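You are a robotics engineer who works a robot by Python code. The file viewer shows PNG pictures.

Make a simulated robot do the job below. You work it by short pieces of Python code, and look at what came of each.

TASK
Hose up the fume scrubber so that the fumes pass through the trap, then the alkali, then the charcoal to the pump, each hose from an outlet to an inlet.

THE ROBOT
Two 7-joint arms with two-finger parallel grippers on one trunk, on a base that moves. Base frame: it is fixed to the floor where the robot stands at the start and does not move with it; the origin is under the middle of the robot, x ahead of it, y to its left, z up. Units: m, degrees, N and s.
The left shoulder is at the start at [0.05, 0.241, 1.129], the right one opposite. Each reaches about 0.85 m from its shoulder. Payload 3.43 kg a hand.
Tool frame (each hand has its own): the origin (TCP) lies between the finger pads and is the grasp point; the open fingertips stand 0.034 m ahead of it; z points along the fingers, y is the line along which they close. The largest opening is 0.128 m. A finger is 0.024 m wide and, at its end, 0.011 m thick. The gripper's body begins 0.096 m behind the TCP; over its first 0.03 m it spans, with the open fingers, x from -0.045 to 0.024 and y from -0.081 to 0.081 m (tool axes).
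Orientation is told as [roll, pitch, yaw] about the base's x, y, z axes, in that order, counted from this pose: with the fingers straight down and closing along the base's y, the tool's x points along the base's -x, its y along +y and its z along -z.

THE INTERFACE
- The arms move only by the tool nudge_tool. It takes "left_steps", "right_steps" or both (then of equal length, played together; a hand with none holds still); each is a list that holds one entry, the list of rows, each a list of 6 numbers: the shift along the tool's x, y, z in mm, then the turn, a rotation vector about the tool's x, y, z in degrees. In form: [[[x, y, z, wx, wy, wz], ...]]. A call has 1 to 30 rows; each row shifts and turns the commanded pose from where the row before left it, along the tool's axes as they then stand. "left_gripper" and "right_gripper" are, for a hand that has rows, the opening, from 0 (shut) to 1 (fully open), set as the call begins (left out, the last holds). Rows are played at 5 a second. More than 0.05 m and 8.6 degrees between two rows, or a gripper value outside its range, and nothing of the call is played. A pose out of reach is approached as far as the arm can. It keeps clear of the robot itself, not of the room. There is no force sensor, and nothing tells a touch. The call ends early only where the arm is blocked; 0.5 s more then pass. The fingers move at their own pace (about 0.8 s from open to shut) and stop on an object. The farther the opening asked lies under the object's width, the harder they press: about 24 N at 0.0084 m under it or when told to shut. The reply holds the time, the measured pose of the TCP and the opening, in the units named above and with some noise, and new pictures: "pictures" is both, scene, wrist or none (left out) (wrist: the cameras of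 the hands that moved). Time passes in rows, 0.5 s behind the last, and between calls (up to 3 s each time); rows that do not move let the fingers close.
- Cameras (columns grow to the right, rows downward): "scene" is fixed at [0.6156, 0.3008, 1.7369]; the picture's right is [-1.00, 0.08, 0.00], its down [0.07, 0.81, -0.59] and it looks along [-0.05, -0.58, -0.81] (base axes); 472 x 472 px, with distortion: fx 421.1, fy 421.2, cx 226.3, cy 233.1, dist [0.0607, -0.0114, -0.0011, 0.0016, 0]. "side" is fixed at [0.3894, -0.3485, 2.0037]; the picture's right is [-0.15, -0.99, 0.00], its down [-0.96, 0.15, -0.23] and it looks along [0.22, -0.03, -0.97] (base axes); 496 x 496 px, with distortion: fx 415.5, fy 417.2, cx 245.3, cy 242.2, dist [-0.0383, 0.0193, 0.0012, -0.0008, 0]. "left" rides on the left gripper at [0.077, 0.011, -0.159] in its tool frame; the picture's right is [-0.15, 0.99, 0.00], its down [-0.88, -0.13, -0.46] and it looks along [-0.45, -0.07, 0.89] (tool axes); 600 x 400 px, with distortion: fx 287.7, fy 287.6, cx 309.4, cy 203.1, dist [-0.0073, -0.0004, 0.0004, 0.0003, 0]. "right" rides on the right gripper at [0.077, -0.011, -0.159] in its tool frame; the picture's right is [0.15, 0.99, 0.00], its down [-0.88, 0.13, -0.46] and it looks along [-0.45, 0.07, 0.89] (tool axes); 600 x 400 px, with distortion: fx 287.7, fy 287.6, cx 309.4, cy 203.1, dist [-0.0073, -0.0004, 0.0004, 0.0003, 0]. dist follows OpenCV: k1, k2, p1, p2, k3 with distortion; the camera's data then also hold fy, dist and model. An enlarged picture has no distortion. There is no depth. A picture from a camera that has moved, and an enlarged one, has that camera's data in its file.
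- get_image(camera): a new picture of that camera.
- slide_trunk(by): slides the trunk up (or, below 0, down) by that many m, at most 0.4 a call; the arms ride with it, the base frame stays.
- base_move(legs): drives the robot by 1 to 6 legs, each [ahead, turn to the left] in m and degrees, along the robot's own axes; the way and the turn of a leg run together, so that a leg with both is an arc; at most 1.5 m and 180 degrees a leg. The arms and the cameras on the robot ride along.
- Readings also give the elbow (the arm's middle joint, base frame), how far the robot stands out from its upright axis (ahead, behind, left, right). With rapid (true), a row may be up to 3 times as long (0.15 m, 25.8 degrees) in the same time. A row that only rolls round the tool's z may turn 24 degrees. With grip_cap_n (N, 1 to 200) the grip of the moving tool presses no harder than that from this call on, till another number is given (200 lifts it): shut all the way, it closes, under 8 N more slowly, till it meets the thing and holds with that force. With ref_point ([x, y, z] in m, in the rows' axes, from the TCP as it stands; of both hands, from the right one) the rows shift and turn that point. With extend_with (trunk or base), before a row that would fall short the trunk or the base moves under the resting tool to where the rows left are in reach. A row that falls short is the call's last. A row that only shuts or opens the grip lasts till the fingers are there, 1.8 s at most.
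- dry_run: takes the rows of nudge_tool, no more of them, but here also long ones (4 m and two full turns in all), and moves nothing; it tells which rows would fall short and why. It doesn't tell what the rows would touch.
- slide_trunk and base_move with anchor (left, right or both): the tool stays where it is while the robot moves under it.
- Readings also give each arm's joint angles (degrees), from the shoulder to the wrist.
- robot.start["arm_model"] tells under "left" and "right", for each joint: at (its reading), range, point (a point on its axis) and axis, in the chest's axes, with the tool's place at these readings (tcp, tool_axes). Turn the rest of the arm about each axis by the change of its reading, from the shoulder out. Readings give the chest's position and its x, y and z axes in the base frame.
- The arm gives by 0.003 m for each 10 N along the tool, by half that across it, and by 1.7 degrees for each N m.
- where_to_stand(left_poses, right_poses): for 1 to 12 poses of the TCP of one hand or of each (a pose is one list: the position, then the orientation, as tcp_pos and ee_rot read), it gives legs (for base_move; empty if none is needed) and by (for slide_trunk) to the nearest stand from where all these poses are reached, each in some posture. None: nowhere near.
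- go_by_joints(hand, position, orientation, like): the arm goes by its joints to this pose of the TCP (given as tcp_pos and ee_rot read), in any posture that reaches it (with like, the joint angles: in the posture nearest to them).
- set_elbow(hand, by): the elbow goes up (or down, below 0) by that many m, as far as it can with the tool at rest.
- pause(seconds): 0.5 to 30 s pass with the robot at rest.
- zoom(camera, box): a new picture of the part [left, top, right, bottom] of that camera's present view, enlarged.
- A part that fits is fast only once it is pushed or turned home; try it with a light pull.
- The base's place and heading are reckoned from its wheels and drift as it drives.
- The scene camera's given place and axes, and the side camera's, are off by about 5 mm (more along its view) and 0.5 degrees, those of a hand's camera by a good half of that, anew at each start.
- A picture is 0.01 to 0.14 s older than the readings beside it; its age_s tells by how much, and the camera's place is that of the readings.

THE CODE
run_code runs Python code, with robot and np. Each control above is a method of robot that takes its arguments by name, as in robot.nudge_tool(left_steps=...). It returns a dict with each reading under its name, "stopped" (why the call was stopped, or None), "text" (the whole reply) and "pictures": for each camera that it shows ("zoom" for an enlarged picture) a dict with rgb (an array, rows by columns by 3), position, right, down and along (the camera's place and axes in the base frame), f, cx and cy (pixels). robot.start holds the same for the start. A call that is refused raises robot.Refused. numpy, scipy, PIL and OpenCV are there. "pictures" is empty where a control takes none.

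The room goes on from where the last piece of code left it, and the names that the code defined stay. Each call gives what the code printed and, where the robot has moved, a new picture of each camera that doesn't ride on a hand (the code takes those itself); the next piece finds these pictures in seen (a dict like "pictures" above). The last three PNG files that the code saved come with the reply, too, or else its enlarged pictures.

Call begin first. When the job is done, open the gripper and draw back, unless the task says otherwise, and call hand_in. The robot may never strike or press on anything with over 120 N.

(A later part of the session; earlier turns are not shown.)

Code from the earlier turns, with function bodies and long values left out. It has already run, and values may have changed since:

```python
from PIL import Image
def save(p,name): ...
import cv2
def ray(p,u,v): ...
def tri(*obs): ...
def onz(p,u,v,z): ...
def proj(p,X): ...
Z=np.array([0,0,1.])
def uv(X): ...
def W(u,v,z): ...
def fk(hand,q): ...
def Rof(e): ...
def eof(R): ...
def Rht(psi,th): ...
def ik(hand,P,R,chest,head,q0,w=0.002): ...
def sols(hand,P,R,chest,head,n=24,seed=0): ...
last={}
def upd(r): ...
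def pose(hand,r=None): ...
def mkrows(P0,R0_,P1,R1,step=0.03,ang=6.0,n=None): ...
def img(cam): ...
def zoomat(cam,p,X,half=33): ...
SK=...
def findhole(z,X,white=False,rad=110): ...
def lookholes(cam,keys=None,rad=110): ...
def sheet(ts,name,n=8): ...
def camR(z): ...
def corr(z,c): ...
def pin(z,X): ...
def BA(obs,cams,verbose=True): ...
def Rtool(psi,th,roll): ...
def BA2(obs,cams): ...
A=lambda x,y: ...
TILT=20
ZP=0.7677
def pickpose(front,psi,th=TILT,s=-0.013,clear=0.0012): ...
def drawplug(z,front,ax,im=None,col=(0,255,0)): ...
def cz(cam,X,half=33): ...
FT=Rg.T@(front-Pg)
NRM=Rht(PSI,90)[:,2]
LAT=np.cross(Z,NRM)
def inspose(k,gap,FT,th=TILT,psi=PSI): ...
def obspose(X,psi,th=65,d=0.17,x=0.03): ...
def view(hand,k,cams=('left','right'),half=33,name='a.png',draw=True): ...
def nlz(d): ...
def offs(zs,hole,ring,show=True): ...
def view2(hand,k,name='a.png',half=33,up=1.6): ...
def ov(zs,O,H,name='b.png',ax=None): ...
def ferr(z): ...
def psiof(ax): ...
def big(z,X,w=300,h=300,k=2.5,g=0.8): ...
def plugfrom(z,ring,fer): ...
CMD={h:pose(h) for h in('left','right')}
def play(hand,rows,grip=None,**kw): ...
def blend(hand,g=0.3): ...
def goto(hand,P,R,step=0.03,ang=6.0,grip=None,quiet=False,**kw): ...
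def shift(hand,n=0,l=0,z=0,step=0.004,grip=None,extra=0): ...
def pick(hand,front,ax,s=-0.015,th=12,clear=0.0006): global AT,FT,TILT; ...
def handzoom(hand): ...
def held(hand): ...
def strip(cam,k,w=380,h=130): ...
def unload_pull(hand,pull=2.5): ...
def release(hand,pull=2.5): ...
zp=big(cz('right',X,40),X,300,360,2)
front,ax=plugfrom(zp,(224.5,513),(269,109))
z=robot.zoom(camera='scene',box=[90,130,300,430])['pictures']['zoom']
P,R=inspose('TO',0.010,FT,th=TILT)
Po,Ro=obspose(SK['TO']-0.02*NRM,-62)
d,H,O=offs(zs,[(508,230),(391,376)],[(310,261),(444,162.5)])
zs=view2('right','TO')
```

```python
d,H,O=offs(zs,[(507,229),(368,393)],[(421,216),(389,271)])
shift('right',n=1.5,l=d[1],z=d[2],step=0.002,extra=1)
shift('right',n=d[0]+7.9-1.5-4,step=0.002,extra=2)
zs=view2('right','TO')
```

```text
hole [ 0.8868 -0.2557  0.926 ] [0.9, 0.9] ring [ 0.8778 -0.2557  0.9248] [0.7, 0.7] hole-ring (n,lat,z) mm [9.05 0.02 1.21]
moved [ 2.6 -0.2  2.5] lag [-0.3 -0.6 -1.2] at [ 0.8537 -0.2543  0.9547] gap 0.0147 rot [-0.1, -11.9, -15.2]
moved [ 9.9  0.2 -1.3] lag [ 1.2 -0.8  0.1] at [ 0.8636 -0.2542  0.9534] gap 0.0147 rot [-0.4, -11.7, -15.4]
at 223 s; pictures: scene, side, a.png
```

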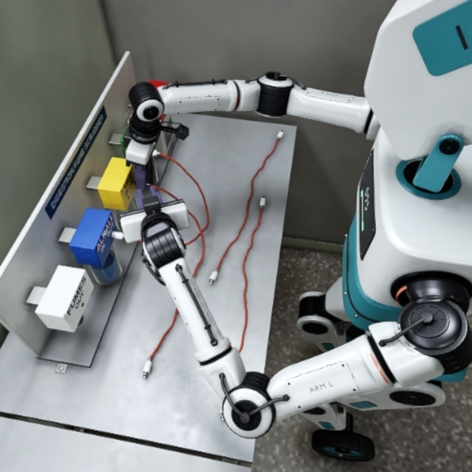

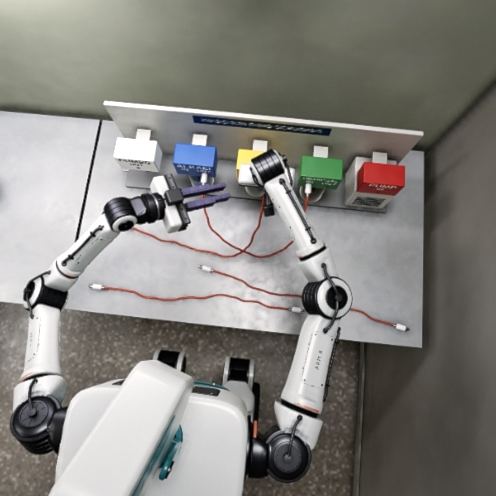

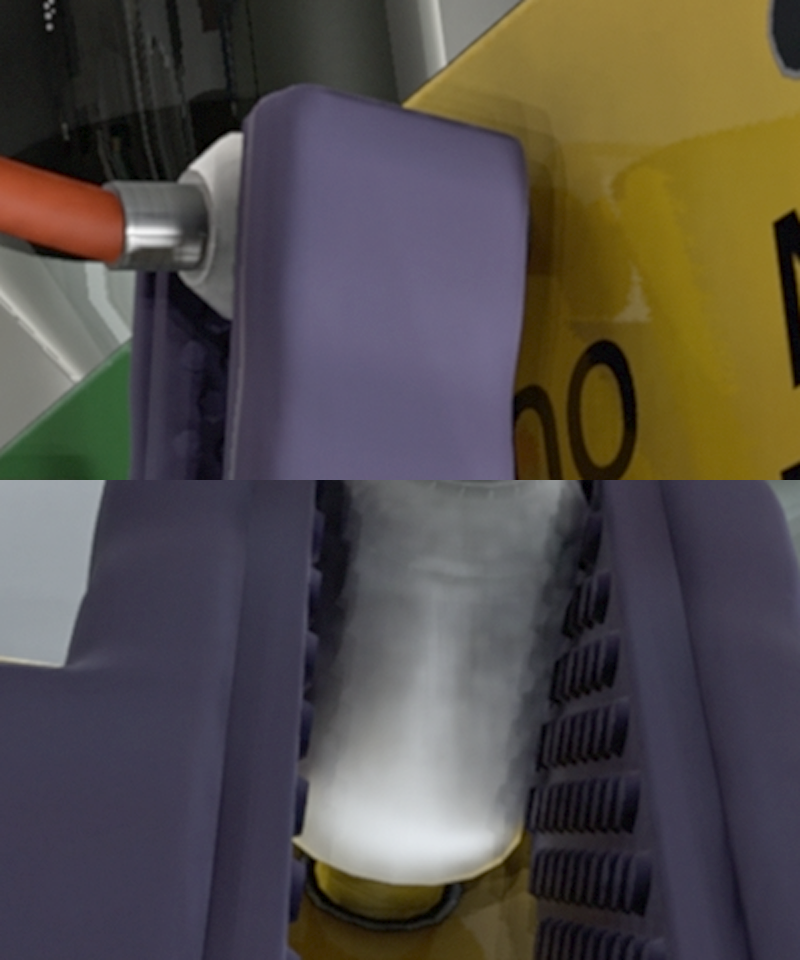

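```python
T=[]
for n in(5,3,2.5):
    shift('right',n=n,step=0.0015,extra=2);T.append(strip('left','TO'))
unload_pull('right');T.append(strip('left','TO'))
release('right');T.append(strip('left','TO'))
Image.fromarray(np.vstack(T)).save('b.png')
```

```text
moved [ 0.9 -0.7  0.9] lag [ 5.3 -0.1 -0.8] at [ 0.8645 -0.2549  0.9543] gap 0.0147 rot [-0.2, -11.2, -15.2]
moved [ 3.3  0.9 -0.3] lag [ 5.  -1.  -0.5] at [ 0.8678 -0.254   0.954 ] gap 0.0147 rot [-0.2, -11.2, -15.2]
moved [ 3.  -1.8 -0.3] lag [ 4.5  0.7 -0.2] at [ 0.8708 -0.2558  0.9537] gap 0.0147 rot [-0.2, -11.2, -15.1]
moved [-0.5 -0.  -0.5] lag [-2.   0.8  0.3] at [ 0.8703 -0.2559  0.9532] gap 0.0147 rot [-0.2, -12.3, -15.3]
moved [ 0.2 -0.   0.2] lag [0.3 0.8 0.1] at [ 0.8705 -0.2559  0.9534] gap 0.0147 rot [-0.1, -11.8, -15.2]
moved [-9.1 -2.2 28.5] lag [-0.2  1.7  1.2] at [ 0.86   -0.2558  0.9827] gap 0.0259 rot [-0.1, -11.9, -15.2]
at 230 s; pictures: scene, side, b.png
```

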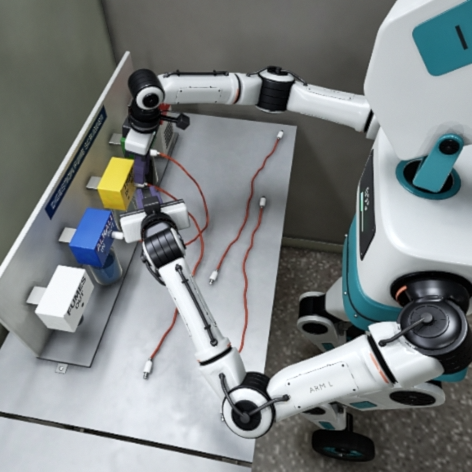

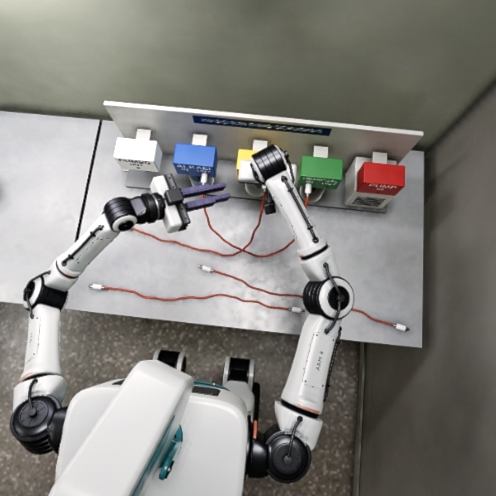

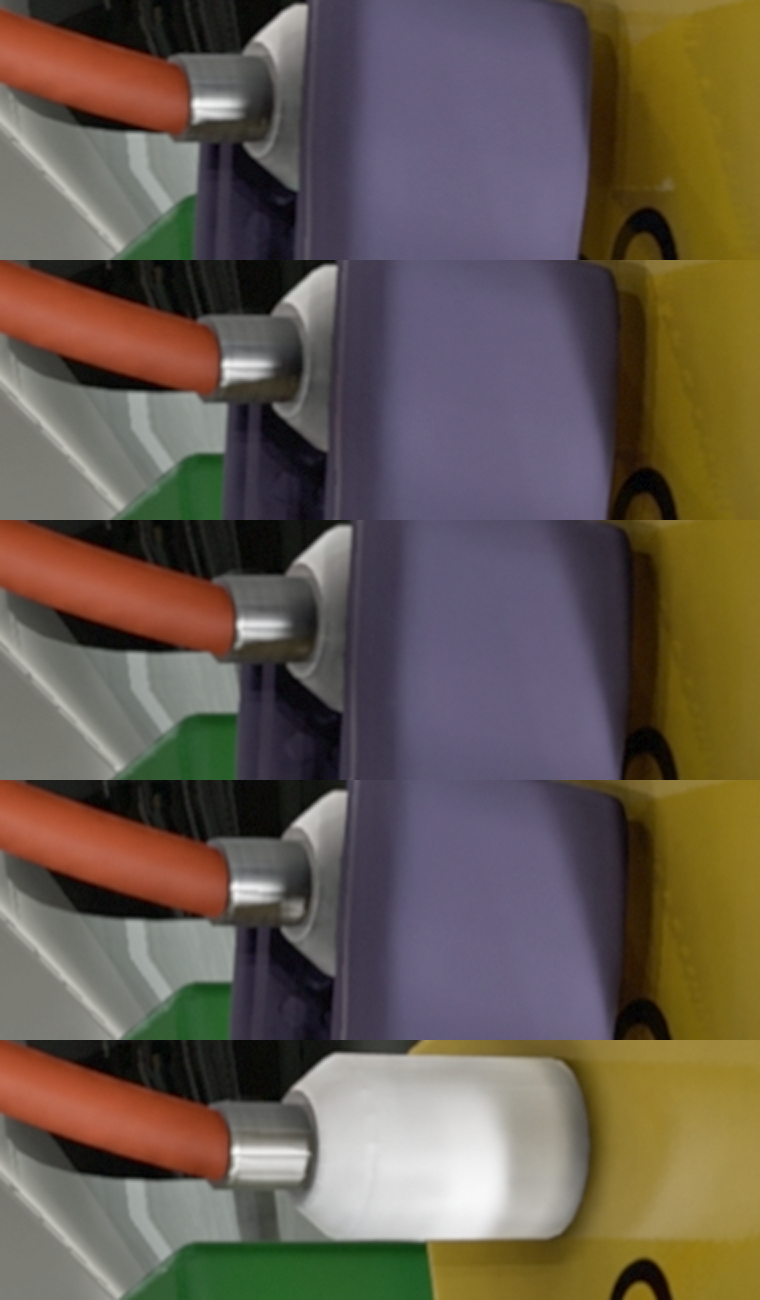

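```python
goto('right',W(0.78,-0.36,1.03),Rht(10,35))
sc=robot.get_image(camera='scene')['pictures']['scene']
a=onz(sc,144,378,ZP);b=onz(sc,151,356,ZP);print(uv(a),uv(b),psiof(a-b))
ch=np.array(last['chest position'])
X=(a+b)/2;psi=psiof(a-b)
Pp,Rp=pickpose(X,psi,th=12)
for dz in(0,0.07):print(ik('left',Pp+dz*Z,Rp,ch,-15,np.array([60,35,-60,80,60,-90,90.]))[:2])
goto('left',W(0.76,0.05,1.0),Rht(-10,30),grip=0.28)
goto('left',Pp+0.07*Z,Rp);upd(robot.pause(seconds=0.5))
p=img('left');save(p,'b.png')
zp=big(cz('left',X,45),X,300,360,2);save(zp,'a.png')
```

```text
right uvz [ 0.7806 -0.3598  1.0288] err mm [ 0.6  0.2 -1.2] deg [-0.1 -0.3 -0.2] gap 0.0259 q [ 82.  55. -63. 106.  70. -83.  36.] elb [ 0.45 -0.58  1.11]
[0.7529 0.1922 0.7677] [0.7518 0.1411 0.7677] 88.70258329034986
(array([  61.3805,   28.1006,  -61.3095,   75.9654,   52.5005, -103.9203,  126.8203]), np.float64(2.1906336477768084e-06))
(array([  69.8435,   29.8916,  -63.1562,   79.    ,   59.8165, -109.8061,  128.8543]), np.float64(4.1599499682375046e-05))
left uvz [0.7582 0.0504 0.9997] err mm [-1.8  0.4 -0.3] deg [-0.2  0.1  0.1] gap 0.0362 q [  70.   32.  -50.  106.   55. -102.   46.] elb [0.52 0.3  1.05]
left uvz [0.7516 0.1481 0.8668] err mm [-0.3  1.5  0.1] deg [-0.3  0.2 -0.1] gap 0.0362 q [  76.   32.  -72.   80.   67. -105.  131.] elb [0.52 0.29 1.06]
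at 238 s; pictures: scene, side, b.png, a.png
```

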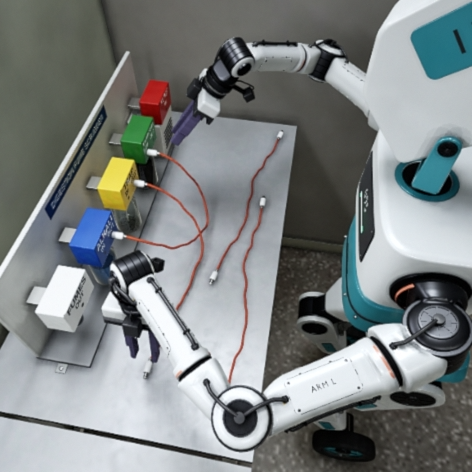

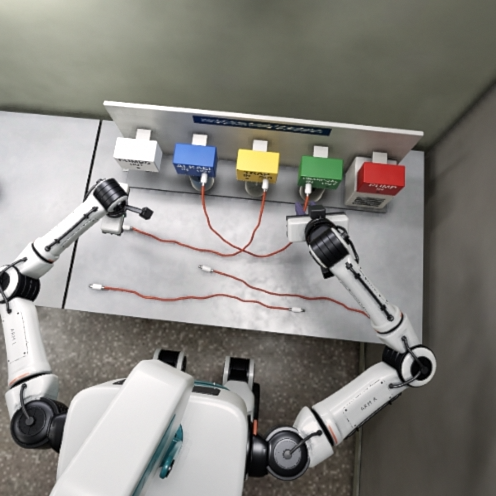

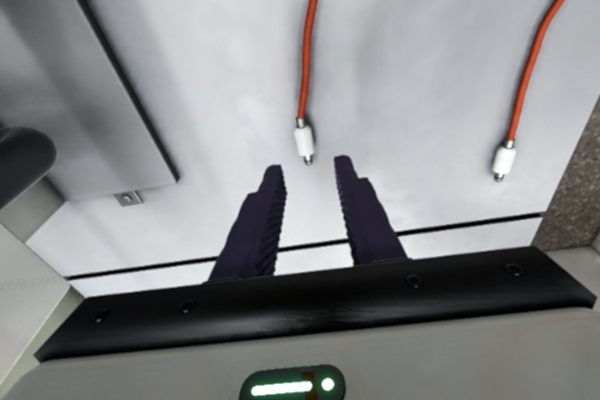

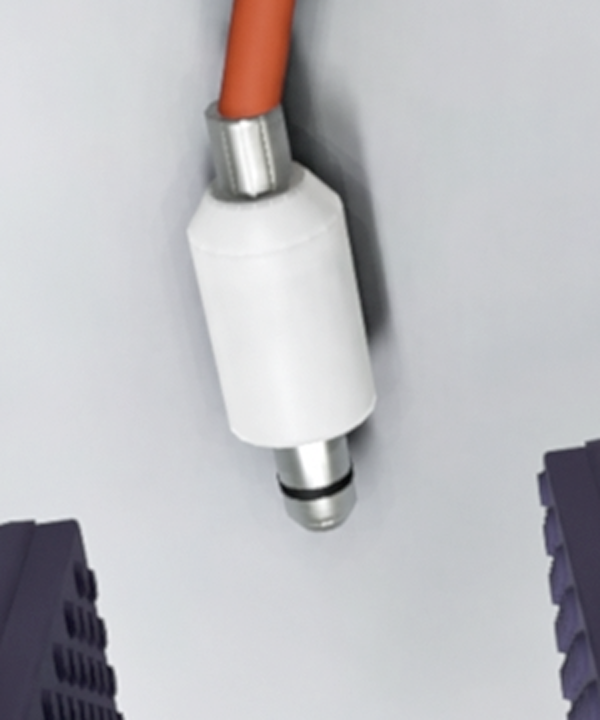

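```python
front,ax=plugfrom(zp,(316,474.5),(243.5,106.5))
pick('left',front,ax,s=-0.016,clear=0.0);held('left')
```

```text
len 42.300263147516645 front [0.7532 0.1728 0.7677] psi 90.01897017213555
left uvz [0.7532 0.1467 0.8212] err mm [-0.  -2.9  0.7] deg [-0.1  0.1 -0.2] gap 0.0362 q [  72.   32.  -74.   77.   65. -100.  132.] elb [0.52 0.29 1.05]
left uvz [0.7536 0.1507 0.8032] err mm [0.4 1.  1.7] deg [-0.1  0.1 -0.2] gap 0.0362 q [ 70.  32. -75.  76.  64. -98. 132.] elb [0.52 0.29 1.04]
left uvz [0.7534 0.1504 0.7952] err mm [ 0.2  0.7 -0.3] deg [-0.1  0.1  0.3] gap 0.0359 q [ 69.  31. -75.  75.  63. -97. 132.] elb [0.52 0.29 1.04]
gap 0.0147 [ 0.1516  0.7183 -0.052 ]
[-0.0166  0.      0.0318] [-0.9783 -0.0016  0.2074]
moved [0.2 0.6 8.7] lag [-0.2 -1.1 -0.7] at [0.7535 0.151  0.8041] gap 0.0147 rot [0.0, -11.8, 75.3]
moved [-0.4 -1.2 21.2] lag [ 0.2  0.1 -1.9] at [0.7531 0.1498 0.8253] gap 0.0147 rot [0.0, -11.9, 75.3]
at 247 s; pictures: scene, side, a.png
```

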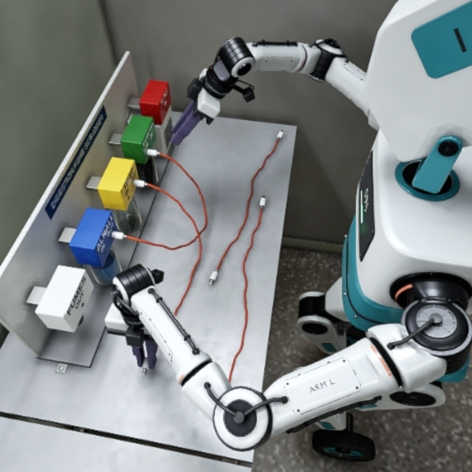

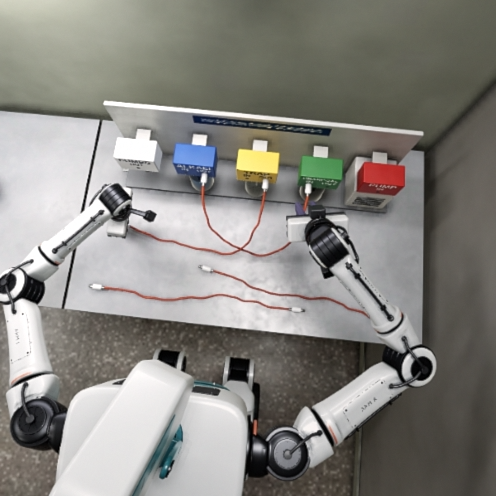

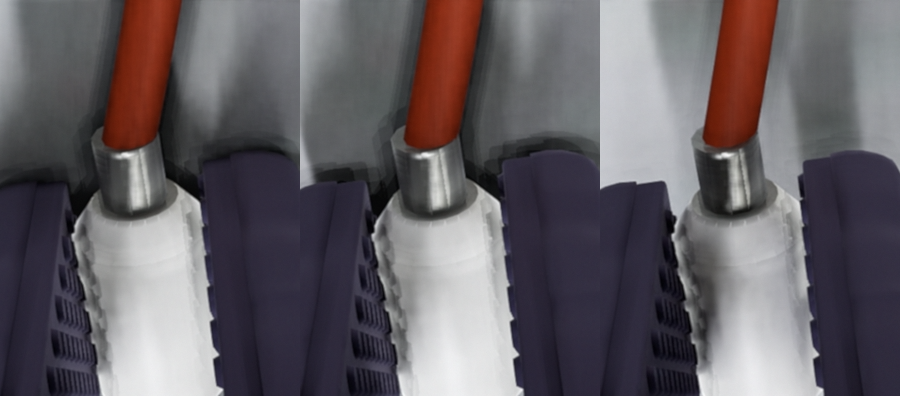

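```python
goto('left',W(0.755,0.12,0.865),Rht(80,TILT),step=0.01);held('left')
goto('left',W(0.76,0.05,0.92),Rht(40,TILT),step=0.012,ang=4);held('left')
P,R=inspose('AI',0.010,FT,th=TILT)
goto('left',P-0.05*NRM+0.01*LAT,R,step=0.012,ang=4);held('left')
goto('left',P,R,step=0.012);held('left')
Po,Ro=obspose(SK['AI']-0.02*NRM,62)
goto('right',W(0.77,-0.26,1.05),Ro,grip=0.14);goto('right',Po,Ro);upd(robot.pause(seconds=1))
def view2(hand,k,name='a.png',half=33):
    zs={};ims=[]
    for c in(('left','right') if hand=='right' else ('right','left')):
        z=cz(c,SK[k]-0.012*NRM,half);u,v=pin(z,SK[k]-0.012*NRM)[0]
        l=int(np.clip(u-200,0,200));t=int(np.clip(v-120,0,z['rgb'].shape[0]-240))
        z=dict(z);z['rgb']=cv2.resize(z['rgb'][t:t+240,l:l+400],None,fx=2,fy=2,interpolation=cv2.INTER_CUBIC)
        z['cx']=(z['cx']-l+.5)*2-.5;z['cy']=(z['cy']-t+.5)*2-.5;z['f']=z['f']*2;zs[c]=z
        ims.append((255*(z['rgb']/255.)**0.7).astype(np.uint8))
    Image.fromarray(np.vstack(ims)).save(name);return zs
zs=view2('left','AI')
```

```text
left uvz [0.7554 0.1216 0.8655] err mm [0.4 1.6 0.5] deg [ 0.2 -0.2  0.1] gap 0.0147 q [  76.   30.  -75.   80.   67. -104.  126.] elb [0.53 0.28 1.07]
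left uvz [0.7611 0.0479 0.9209] err mm [ 1.1 -2.1  0.9] deg [ 0.3  0.  -0.3] gap 0.0147 q [  82.   24.  -74.   84.   69. -103.   95.] elb [0.55 0.25 1.09]
left uvz [ 0.791  -0.0198  0.9535] err mm [-0.8  2.4 -0.3] deg [-0.  -0.4  0.3] gap 0.0147 q [ 86.  16. -74.  74.  72. -96.  54.] elb [0.56 0.21 1.12]
left uvz [ 0.8407 -0.0337  0.9521] err mm [-1.  -0.9 -1.7] deg [ 0.1 -0.  -0.1] gap 0.0147 q [ 88.   7. -74.  53.  71. -93.  43.] elb [0.57 0.16 1.13]
right uvz [ 0.7706 -0.2607  1.0497] err mm [ 0.6 -0.7 -0.3] deg [ 0.1 -0.3  0. ] gap 0.0176 q [ 62.  58. -50.  99. 112. -51. -36.] elb [ 0.42 -0.59  1.06]
right uvz [ 0.8025 -0.1597  1.0238] err mm [ 0.1 -1.9 -1.3] deg [ 0.2 -0.3  0. ] gap 0.0176 q [ 67.  43. -59.  94.  97. -44. -25.] elb [ 0.48 -0.54  1.04]
at 260 s; pictures: scene, side, a.png
```

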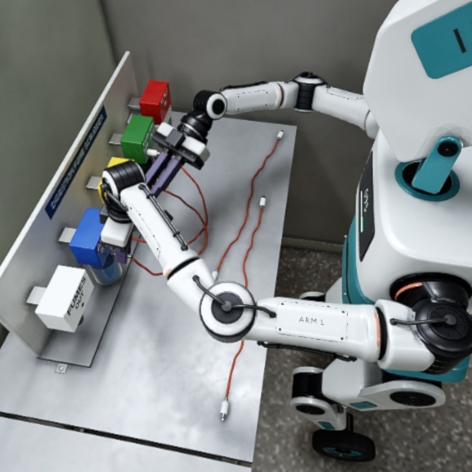

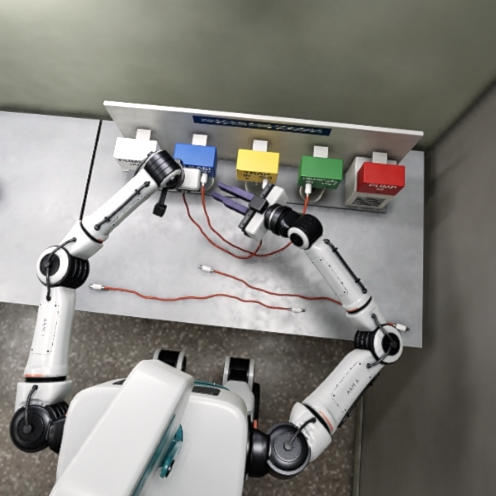

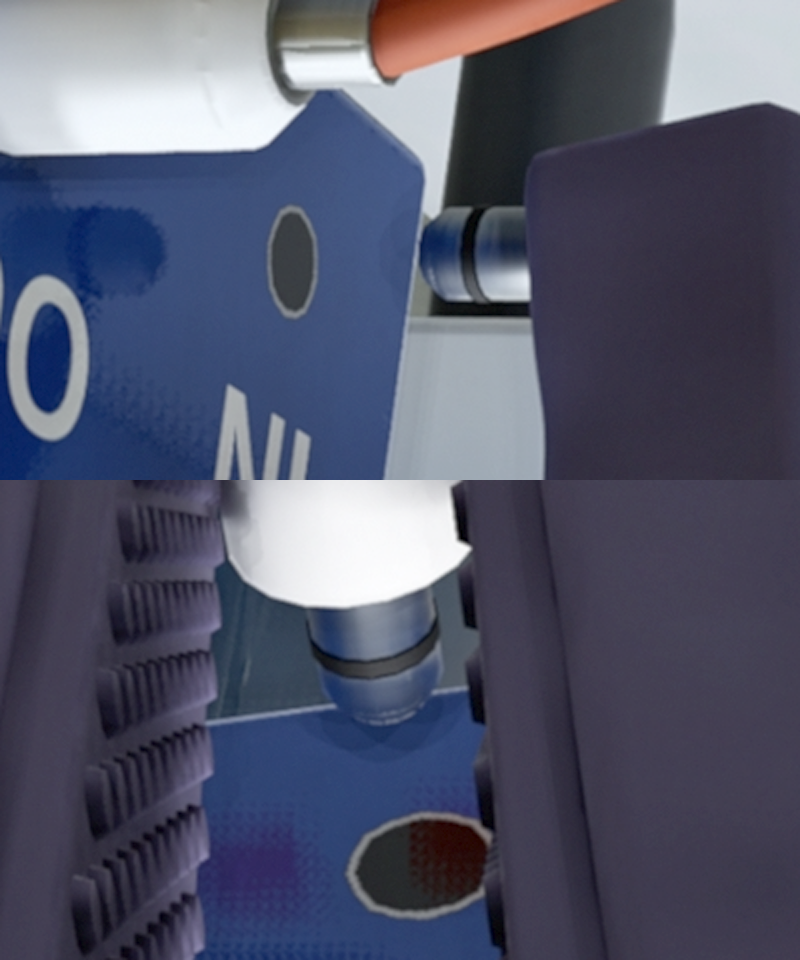

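```python
d,H,O=offs(zs,[(293,262),(421,385)],[(485,255),(375,147)])
shift('left',n=d[0]-6.4-3,l=d[1],z=d[2],step=0.003,extra=3)
zs=view2('left','AI')
```

```text
hole [ 0.8877 -0.0334  0.9281] [0.0, 0.0] ring [ 0.8679 -0.0335  0.9273] [0.0, 0.0] hole-ring (n,lat,z) mm [19.84  0.34  0.73]
moved [8.7 1.9 1.5] lag [ 1.7 -1.3  0.7] at [ 0.8501 -0.0314  0.9533] gap 0.0147 rot [0.1, -12.1, -15.8]
at 261 s; pictures: scene, side, a.png
```

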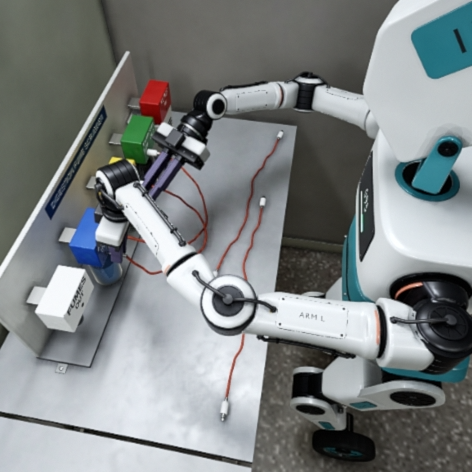

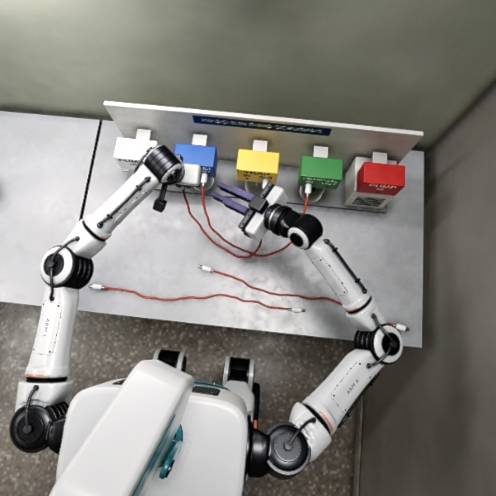

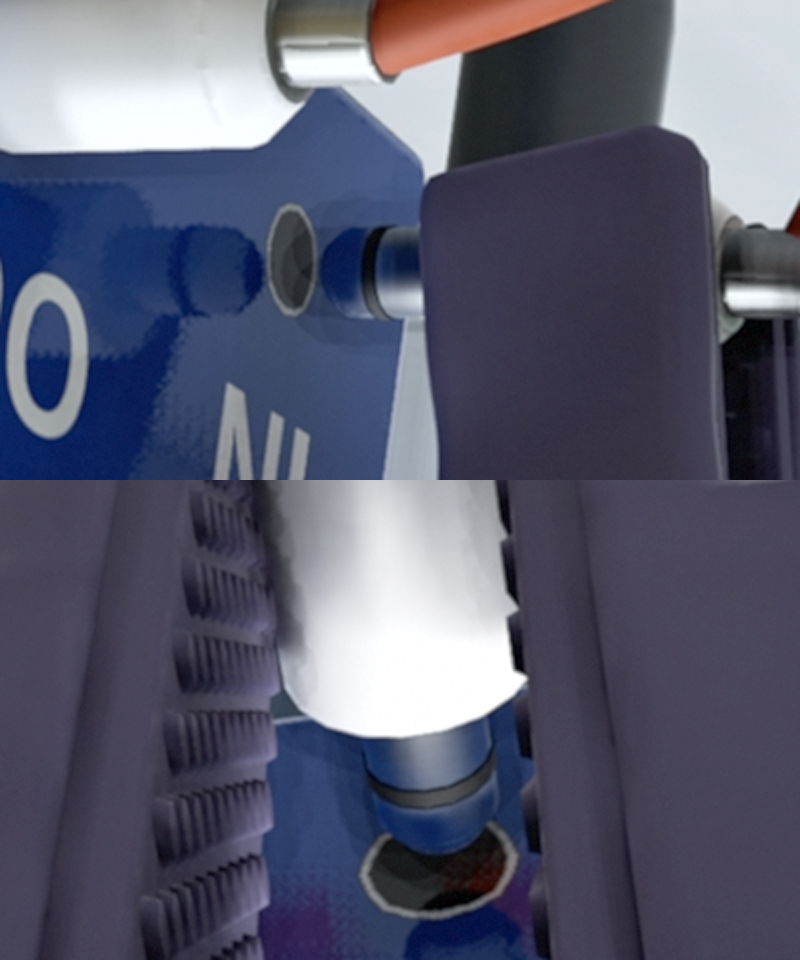

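```python
d,H,O=offs(zs,[(292,260),(439,386)],[(385,274),(431,277)])
shift('left',n=1.5,l=d[1]*.8,z=d[2]*.8,step=0.002,extra=1)
shift('left',n=d[0]+7.9-1.5-5,step=0.002,extra=2)
zs=view2('left','AI')
```

```text
hole [ 0.8882 -0.0324  0.9276] [0.3, 0.3] ring [ 0.8785 -0.0316  0.9285] [0.4, 0.4] hole-ring (n,lat,z) mm [ 9.66 -0.73 -0.92]
moved [ 3.4 -0.7  0.1] lag [-0.2 -1.2 -0.1] at [ 0.8535 -0.0322  0.9534] gap 0.0147 rot [0.1, -12.0, -15.7]
moved [ 9.7 -0.4 -1.3] lag [ 1.2 -0.8  1.2] at [ 0.8632 -0.0327  0.9521] gap 0.0147 rot [0.1, -11.6, -15.9]
at 263 s; pictures: scene, side, a.png
```

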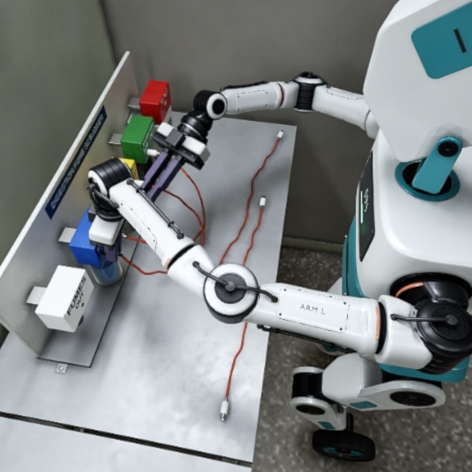

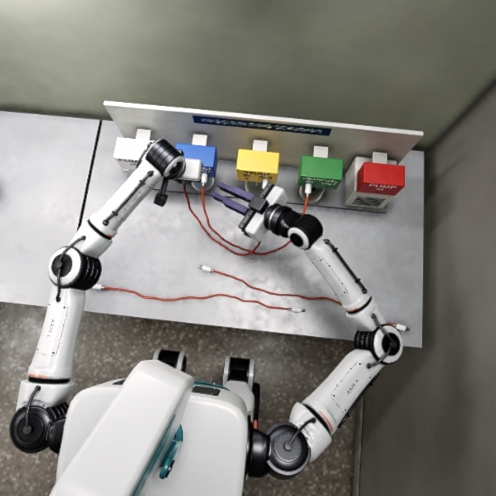

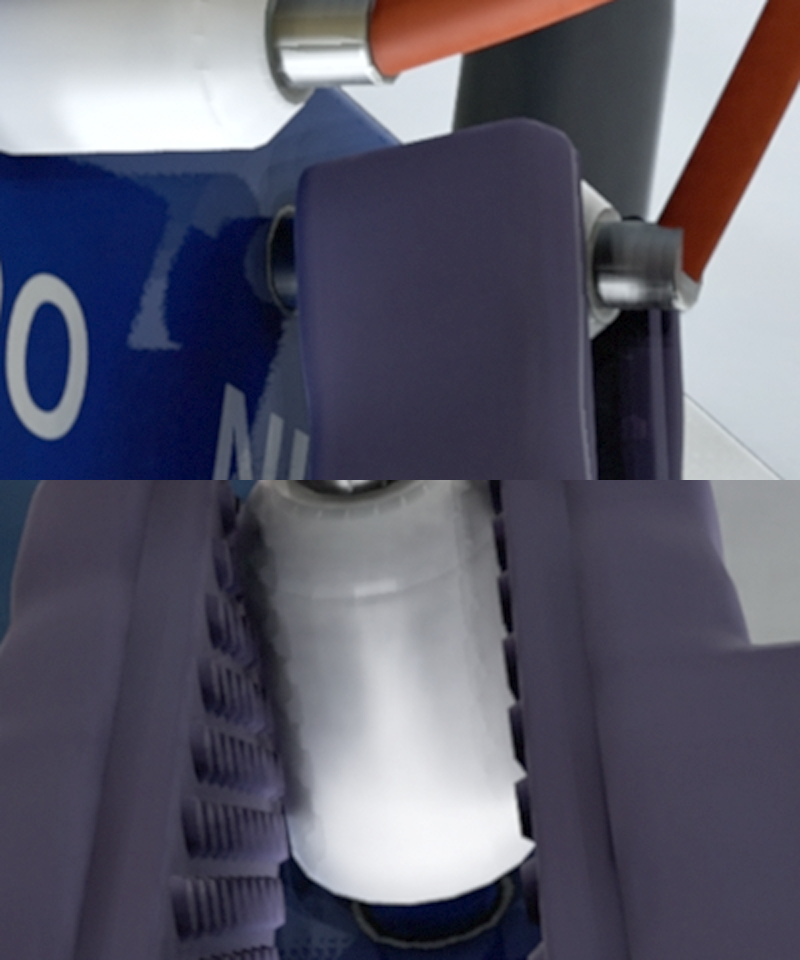

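```python
T=[]
for n in(5,3,3):
    shift('left',n=n,step=0.0015,extra=2);T.append(strip('right','AI'))
unload_pull('left');T.append(strip('right','AI'))
release('left');T.append(strip('right','AI'))
Image.fromarray(np.vstack(T)).save('b.png')
```

```text
moved [3.2 0.7 1.9] lag [ 3.  -1.5 -0.7] at [ 0.8664 -0.032   0.954 ] gap 0.0147 rot [0.2, -11.1, -15.6]
moved [ 2.4 -0.8 -1.2] lag [ 3.6 -0.7  0.5] at [ 0.8688 -0.0329  0.9528] gap 0.0147 rot [0.3, -11.3, -15.7]
moved [0.5 0.  0.2] lag [ 6.  -0.7  0.3] at [ 0.8693 -0.0328  0.953 ] gap 0.0147 rot [0.4, -10.9, -15.7]
moved [-0.7  0.2 -0.7] lag [-1.8 -0.9  1. ] at [ 0.8686 -0.0326  0.9523] gap 0.0147 rot [0.1, -12.3, -15.7]
moved [ 0.2 -0.   0.2] lag [ 0.5 -0.9  0.8] at [ 0.8689 -0.0326  0.9525] gap 0.0147 rot [0.1, -11.8, -15.7]
moved [-9.3 -2.  29.6] lag [-0.2  1.4  0.1] at [ 0.8589 -0.0341  0.9835] gap 0.0257 rot [0.1, -11.8, -15.7]
at 271 s; pictures: scene, side, b.png
```

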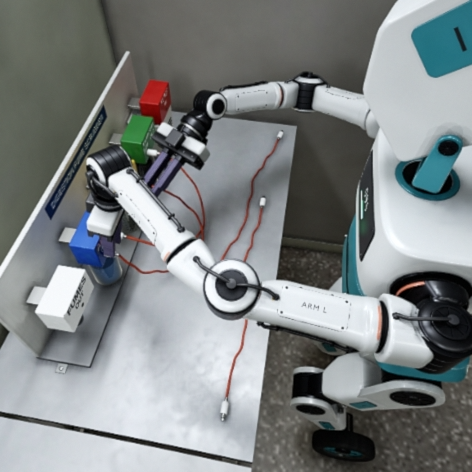

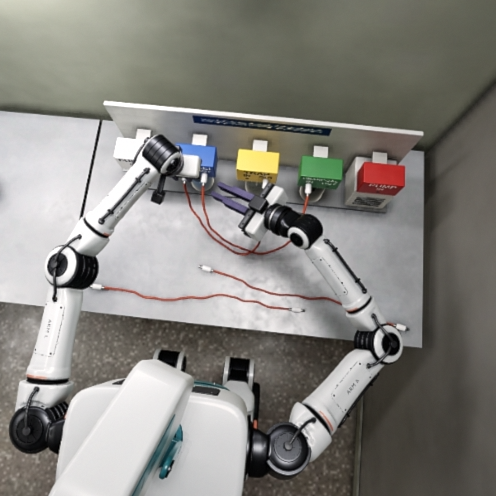

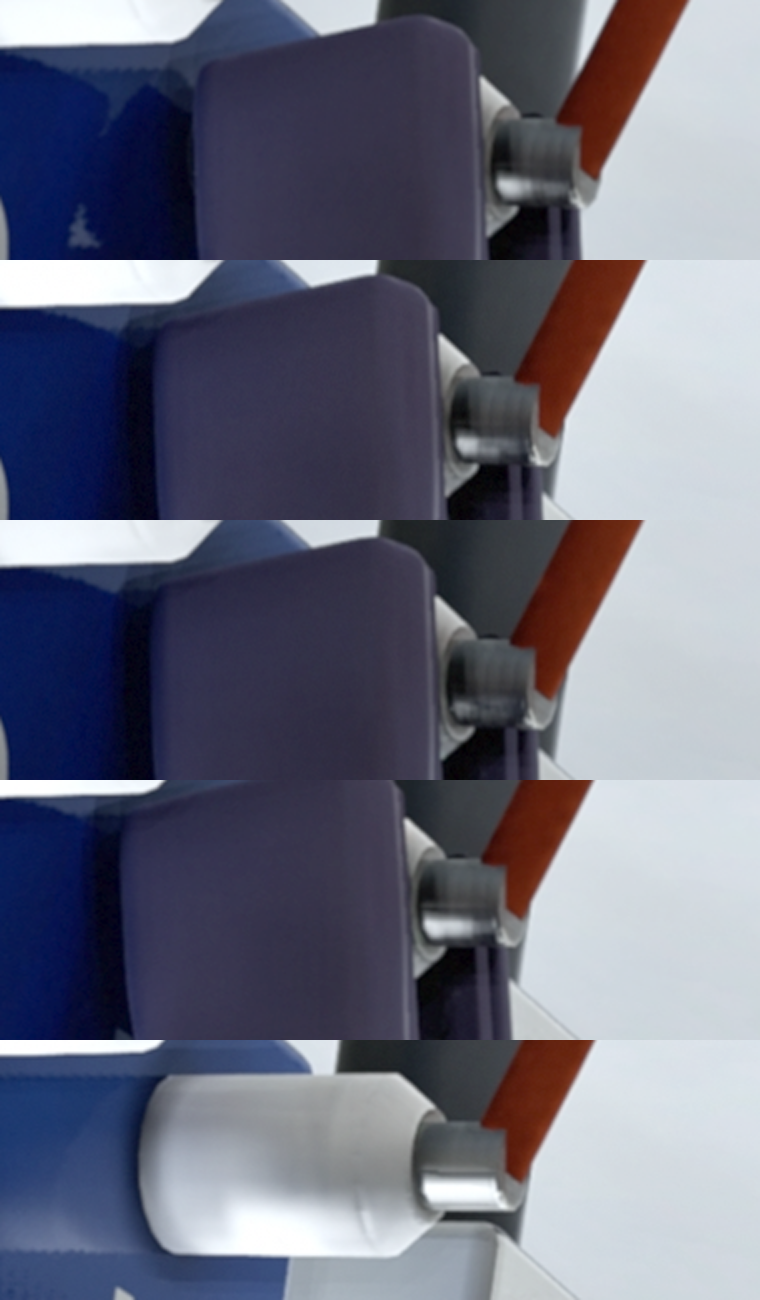

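```python
goto('right',W(0.76,-0.30,1.04),Rht(40,55))
goto('left',W(0.78,0.05,1.03),Rht(0,30))
goto('left',W(0.72,0.22,1.0),Rht(-30,45));upd(robot.pause(seconds=0.5))
z=robot.zoom(camera='scene',box=[70,130,270,330])['pictures']['zoom'];save(z,'a.png')
save(img('left'),'b.png');save(img('right'),'c.png')
```

```text
right uvz [ 0.7587 -0.2976  1.0369] err mm [-1.3  2.4 -3.1] deg [-0.1 -0.1 -0.2] gap 0.0176 q [ 70.  66. -57. 114.  82. -51.   7.] elb [ 0.4  -0.61  1.09]
left uvz [0.7816 0.0495 1.0295] err mm [ 1.6 -0.5 -0.5] deg [-0.2  0.2 -0.2] gap 0.0257 q [ 92.  34. -74.  98.  68. -93.  60.] elb [0.52 0.3  1.14]
left uvz [0.7205 0.2184 1.0011] err mm [ 0.5 -1.6  1.1] deg [-0.  -0.4  0.1] gap 0.0257 q [ 74.  83. -65. 116.  89. -54.   4.] elb [0.32 0.45 1.12]
at 277 s; pictures: scene, side, a.png, b.png, c.png
```

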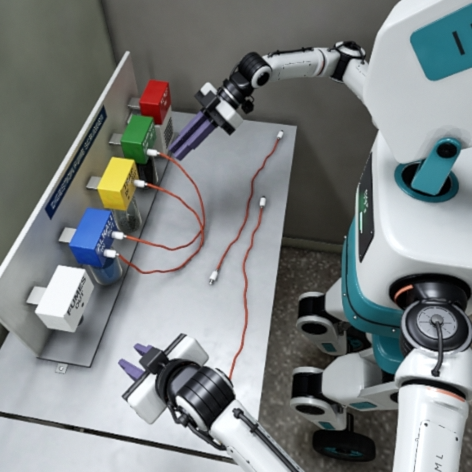

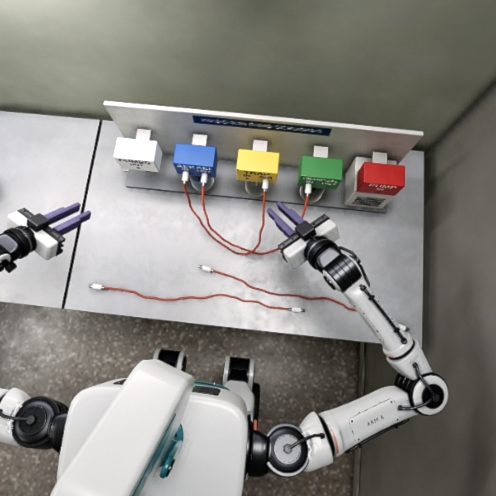

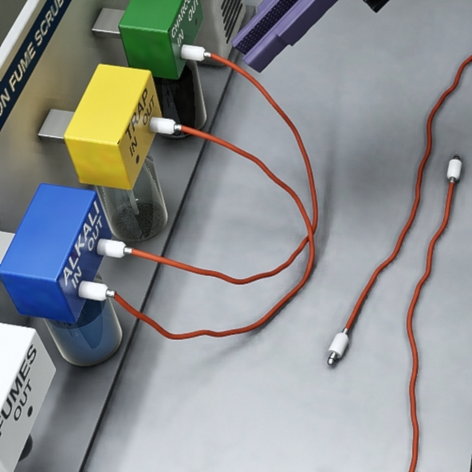

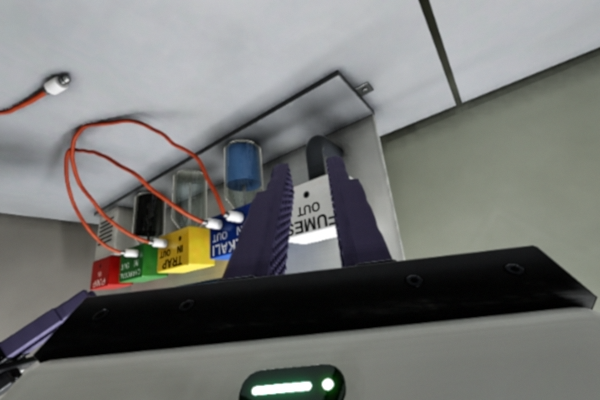

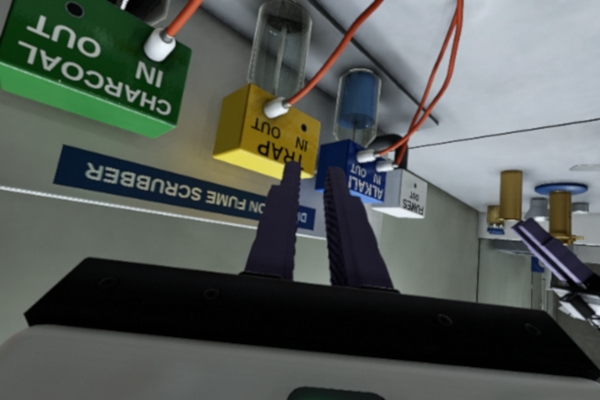

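```python
for du,dz in[(0,0),(0.03,0.06)]:
  ch=np.array(last['chest position'])+W(du,0,dz);print(uv(ch))
  for hand,n,P,R,q0 in [('right','C R',*pickpose(W(0.54,-0.70,ZP),-100,th=12),[60,50,-65,100,60,-95,120]),
    ('right','C L',*pickpose(W(0.655,-0.09,ZP),85,th=12),[70,20,-70,90,80,-80,-30]),
    ('right','D R',*pickpose(W(0.56,-0.39,ZP),-90,th=12),[60,50,-70,110,60,-95,140]),
    ('left','D R',*pickpose(W(0.56,-0.39,ZP),-90,th=12),[60,10,-70,80,70,-80,-10]),
    ('left','D L',*pickpose(W(0.566,0.23,ZP),88,th=12),[60,50,-70,110,60,-95,140]),
    ('right','P',*inspose('P',-0.018,FT,th=12),[80,45,-65,60,70,-90,10]),
    ('left','obsP',*obspose(SK['P']-0.02*NRM,-62),[70,-5,-55,60,55,-50,0])]:
    q,e,pt=ik(hand,P,R,ch,-15,np.array(q0,float));print(hand,n,q.round(0),round(e,4),uv(pt[3]).round(2))
```

```text
[ 0.2078 -0.0966  1.125 ]
right C R [ 54.  92. -73.  99.  76. -75. 111.] 0.0 [ 0.27 -0.65  1.12]
right C L [ 66.  22. -77.  95.  71. -83. -15.] 0.0 [ 0.53 -0.43  1.01]
right D R [  56.   56.  -71.  125.   64. -103.  154.] 0.0 [ 0.42 -0.59  1.03]
left D R [ 71. -20. -90.  68.  71. -71.  -2.] 0.2755 [0.53 0.02 1.03]
left D L [ 56.  62. -71. 124.  64. -99. 147.] 0.0 [0.4  0.41 1.04]
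right P [ 91.  33. -65.  25.  69. -89.  -9.] 0.0 [ 0.53 -0.49  1.14]
left obsP [ 90. -20. -90.  44.  85. -24.   5.] 0.0882 [0.54 0.02 1.12]
[ 0.2378 -0.0966  1.185 ]
right C R [ 48.  92. -79.  99.  73. -63. 114.] 0.0 [ 0.3  -0.65  1.18]
right C L [ 59.  23. -81.  97.  64. -78. -13.] 0.0 [ 0.54 -0.44  1.04]
right D R [ 48.  57. -76. 125.  54. -96. 157.] 0.0 [ 0.43 -0.59  1.07]
left D R [ 59. -20. -90.  68.  59. -71.  -2.] 0.2744 [0.53 0.02 1.04]
left D L [ 48.  63. -76. 125.  55. -91. 150.] 0.0 [0.41 0.41 1.08]
right P [ 79.  45. -64.  48.  72. -86.   1.] 0.0 [ 0.52 -0.54  1.15]
left obsP [ 75. -20. -79.  49.  59. -29.  12.] 0.0 [0.56 0.02 1.12]
at 277 s; pictures: none, as the robot has not moved
```

```python
ch=np.array(last['chest position'])
Pp,Rp=pickpose(W(0.655,-0.085,ZP),80,th=12)
for dz in(0,0.07):
    for dc in (0,0.06):
        q,e,pt=ik('left',Pp+dz*Z,Rp,ch+dc*Z,-15,np.array([70,10,-80,85,60,-100,140.]));print(dz,dc,q.round(0),e,uv(pt[3]))
rows=mkrows(*CMD['left'],Pp+0.07*Z,Rp)+mkrows(Pp+0.07*Z,Rp,Pp,Rp)
print(robot.dry_run(left_steps=[rows])['text'])
```

```text
0 0 [  68.    1.  -80.   79.   61. -105.  154.] 7.77917836379066e-07 [0.5467 0.1312 1.0114]
0 0.06 [ 63.   0. -83.  74.  57. -99. 152.] 9.196191223796623e-07 [0.5352 0.1269 1.0462]
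0.07 0 [  74.    1.  -76.   82.   67. -112.  156.] 9.413875865985472e-07 [0.558  0.1306 1.0461]
0.07 0.06 [  69.    1.  -79.   79.   62. -106.  154.] 7.827028560588269e-07 [0.5484 0.1314 1.0759]
every row is in reach
at 277 s; pictures: scene, side
```

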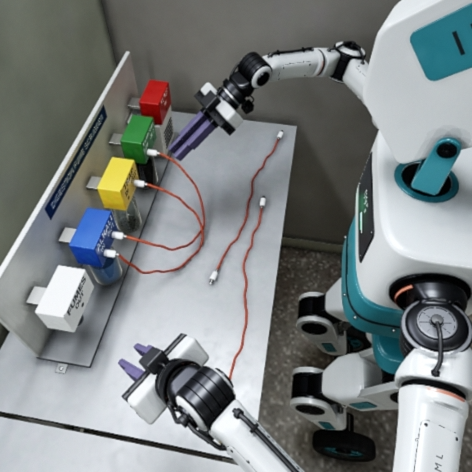

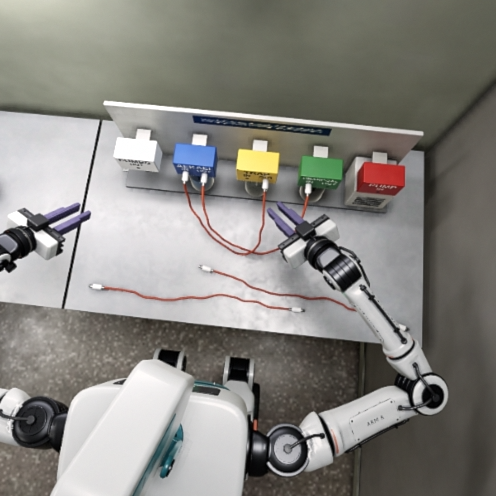

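```python
goto('right',W(0.80,-0.44,1.02),Rht(-10,25))
goto('left',W(0.69,0.05,0.95),Rht(20,20),grip=0.28)
goto('left',Pp+0.06*Z,Rp);upd(robot.pause(seconds=0.5))
X=W(0.655,-0.10,ZP)
p=img('left');save(p,'b.png')
zp=big(cz('left',X,45),X,300,360,2);save(zp,'a.png')
```

```text
right uvz [ 0.7999 -0.4427  1.021 ] err mm [-0.1 -2.7  1. ] deg [ 0.1 -0.3 -0. ] gap 0.0176 q [ 86.  52. -66.  89.  70. -93.  42.] elb [ 0.46 -0.57  1.13]
left uvz [0.6892 0.0476 0.9508] err mm [-0.8 -2.4  0.8] deg [-0.1 -0.  -0. ] gap 0.0358 q [  85.   34.  -76.  111.   70. -104.   92.] elb [0.53 0.3  1.11]
left uvz [ 0.65   -0.1025  0.8559] err mm [-1.5  2.3 -0.8] deg [-0.1  0.2  0.3] gap 0.0358 q [  82.    3.  -88.   82.   78. -101.  159.] elb [0.56 0.14 1.09]
at 285 s; pictures: scene, side, b.png, a.png
```

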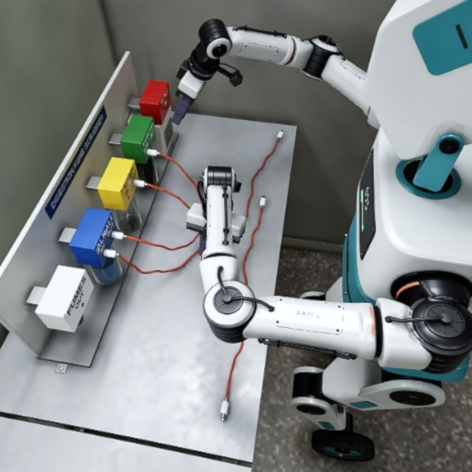

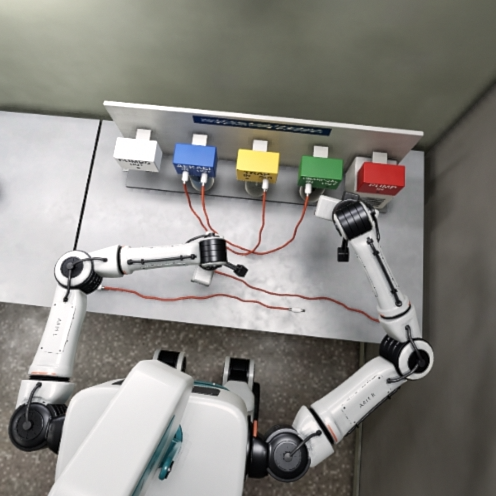

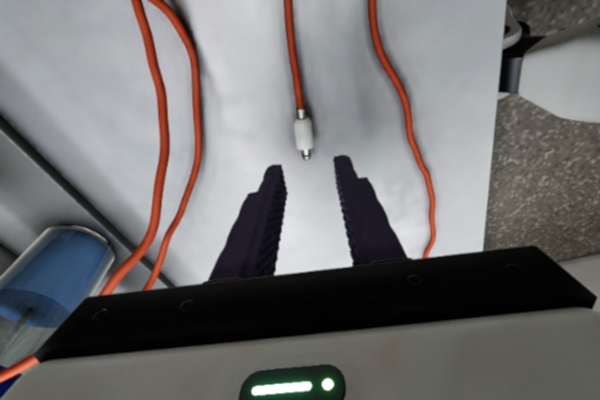

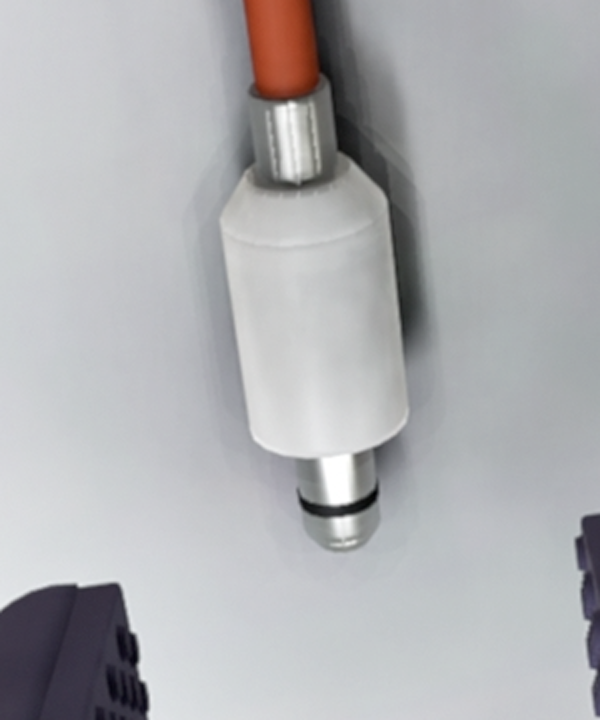

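```python
front,ax=plugfrom(zp,(338.5,492),(289,86))
pick('left',front,ax,s=-0.016,clear=0.0002);held('left')
```

```text
len 42.452363345128816 front [ 0.6545 -0.0927  0.7677] psi 77.768363257251
left uvz [ 0.6511 -0.1156  0.82  ] err mm [ 1.5 -0.4 -0.7] deg [ 0.  -0.1  0.1] gap 0.0358 q [ 79.   0. -91.  79.  74. -98. 157.] elb [0.56 0.13 1.07]
left uvz [ 0.65   -0.1155  0.8019] err mm [ 0.4 -0.3  0.2] deg [-0.1 -0.   0.3] gap 0.0358 q [ 77.   0. -92.  78.  72. -96. 157.] elb [0.56 0.13 1.06]
left uvz [ 0.6492 -0.1161  0.7956] err mm [-0.5 -0.9 -0.1] deg [-0.  -0.1  0.3] gap 0.0358 q [ 76.   0. -92.  78.  72. -96. 156.] elb [0.56 0.13 1.06]
gap 0.0146 [-0.4765 -0.9223 -0.052 ]
[-0.0171  0.      0.0322] [-0.9781 -0.0016  0.2079]
moved [0.9 0.5 7.2] lag [-0.6  0.2  0.8] at [ 0.6501 -0.1157  0.8028] gap 0.0146 rot [-0.2, -12.0, 62.9]
moved [ 1.5 -0.5 20.8] lag [-2.1  0.7  0. ] at [ 0.6516 -0.1162  0.8236] gap 0.0146 rot [-0.2, -12.0, 62.9]
at 293 s; pictures: scene, side, a.png
```

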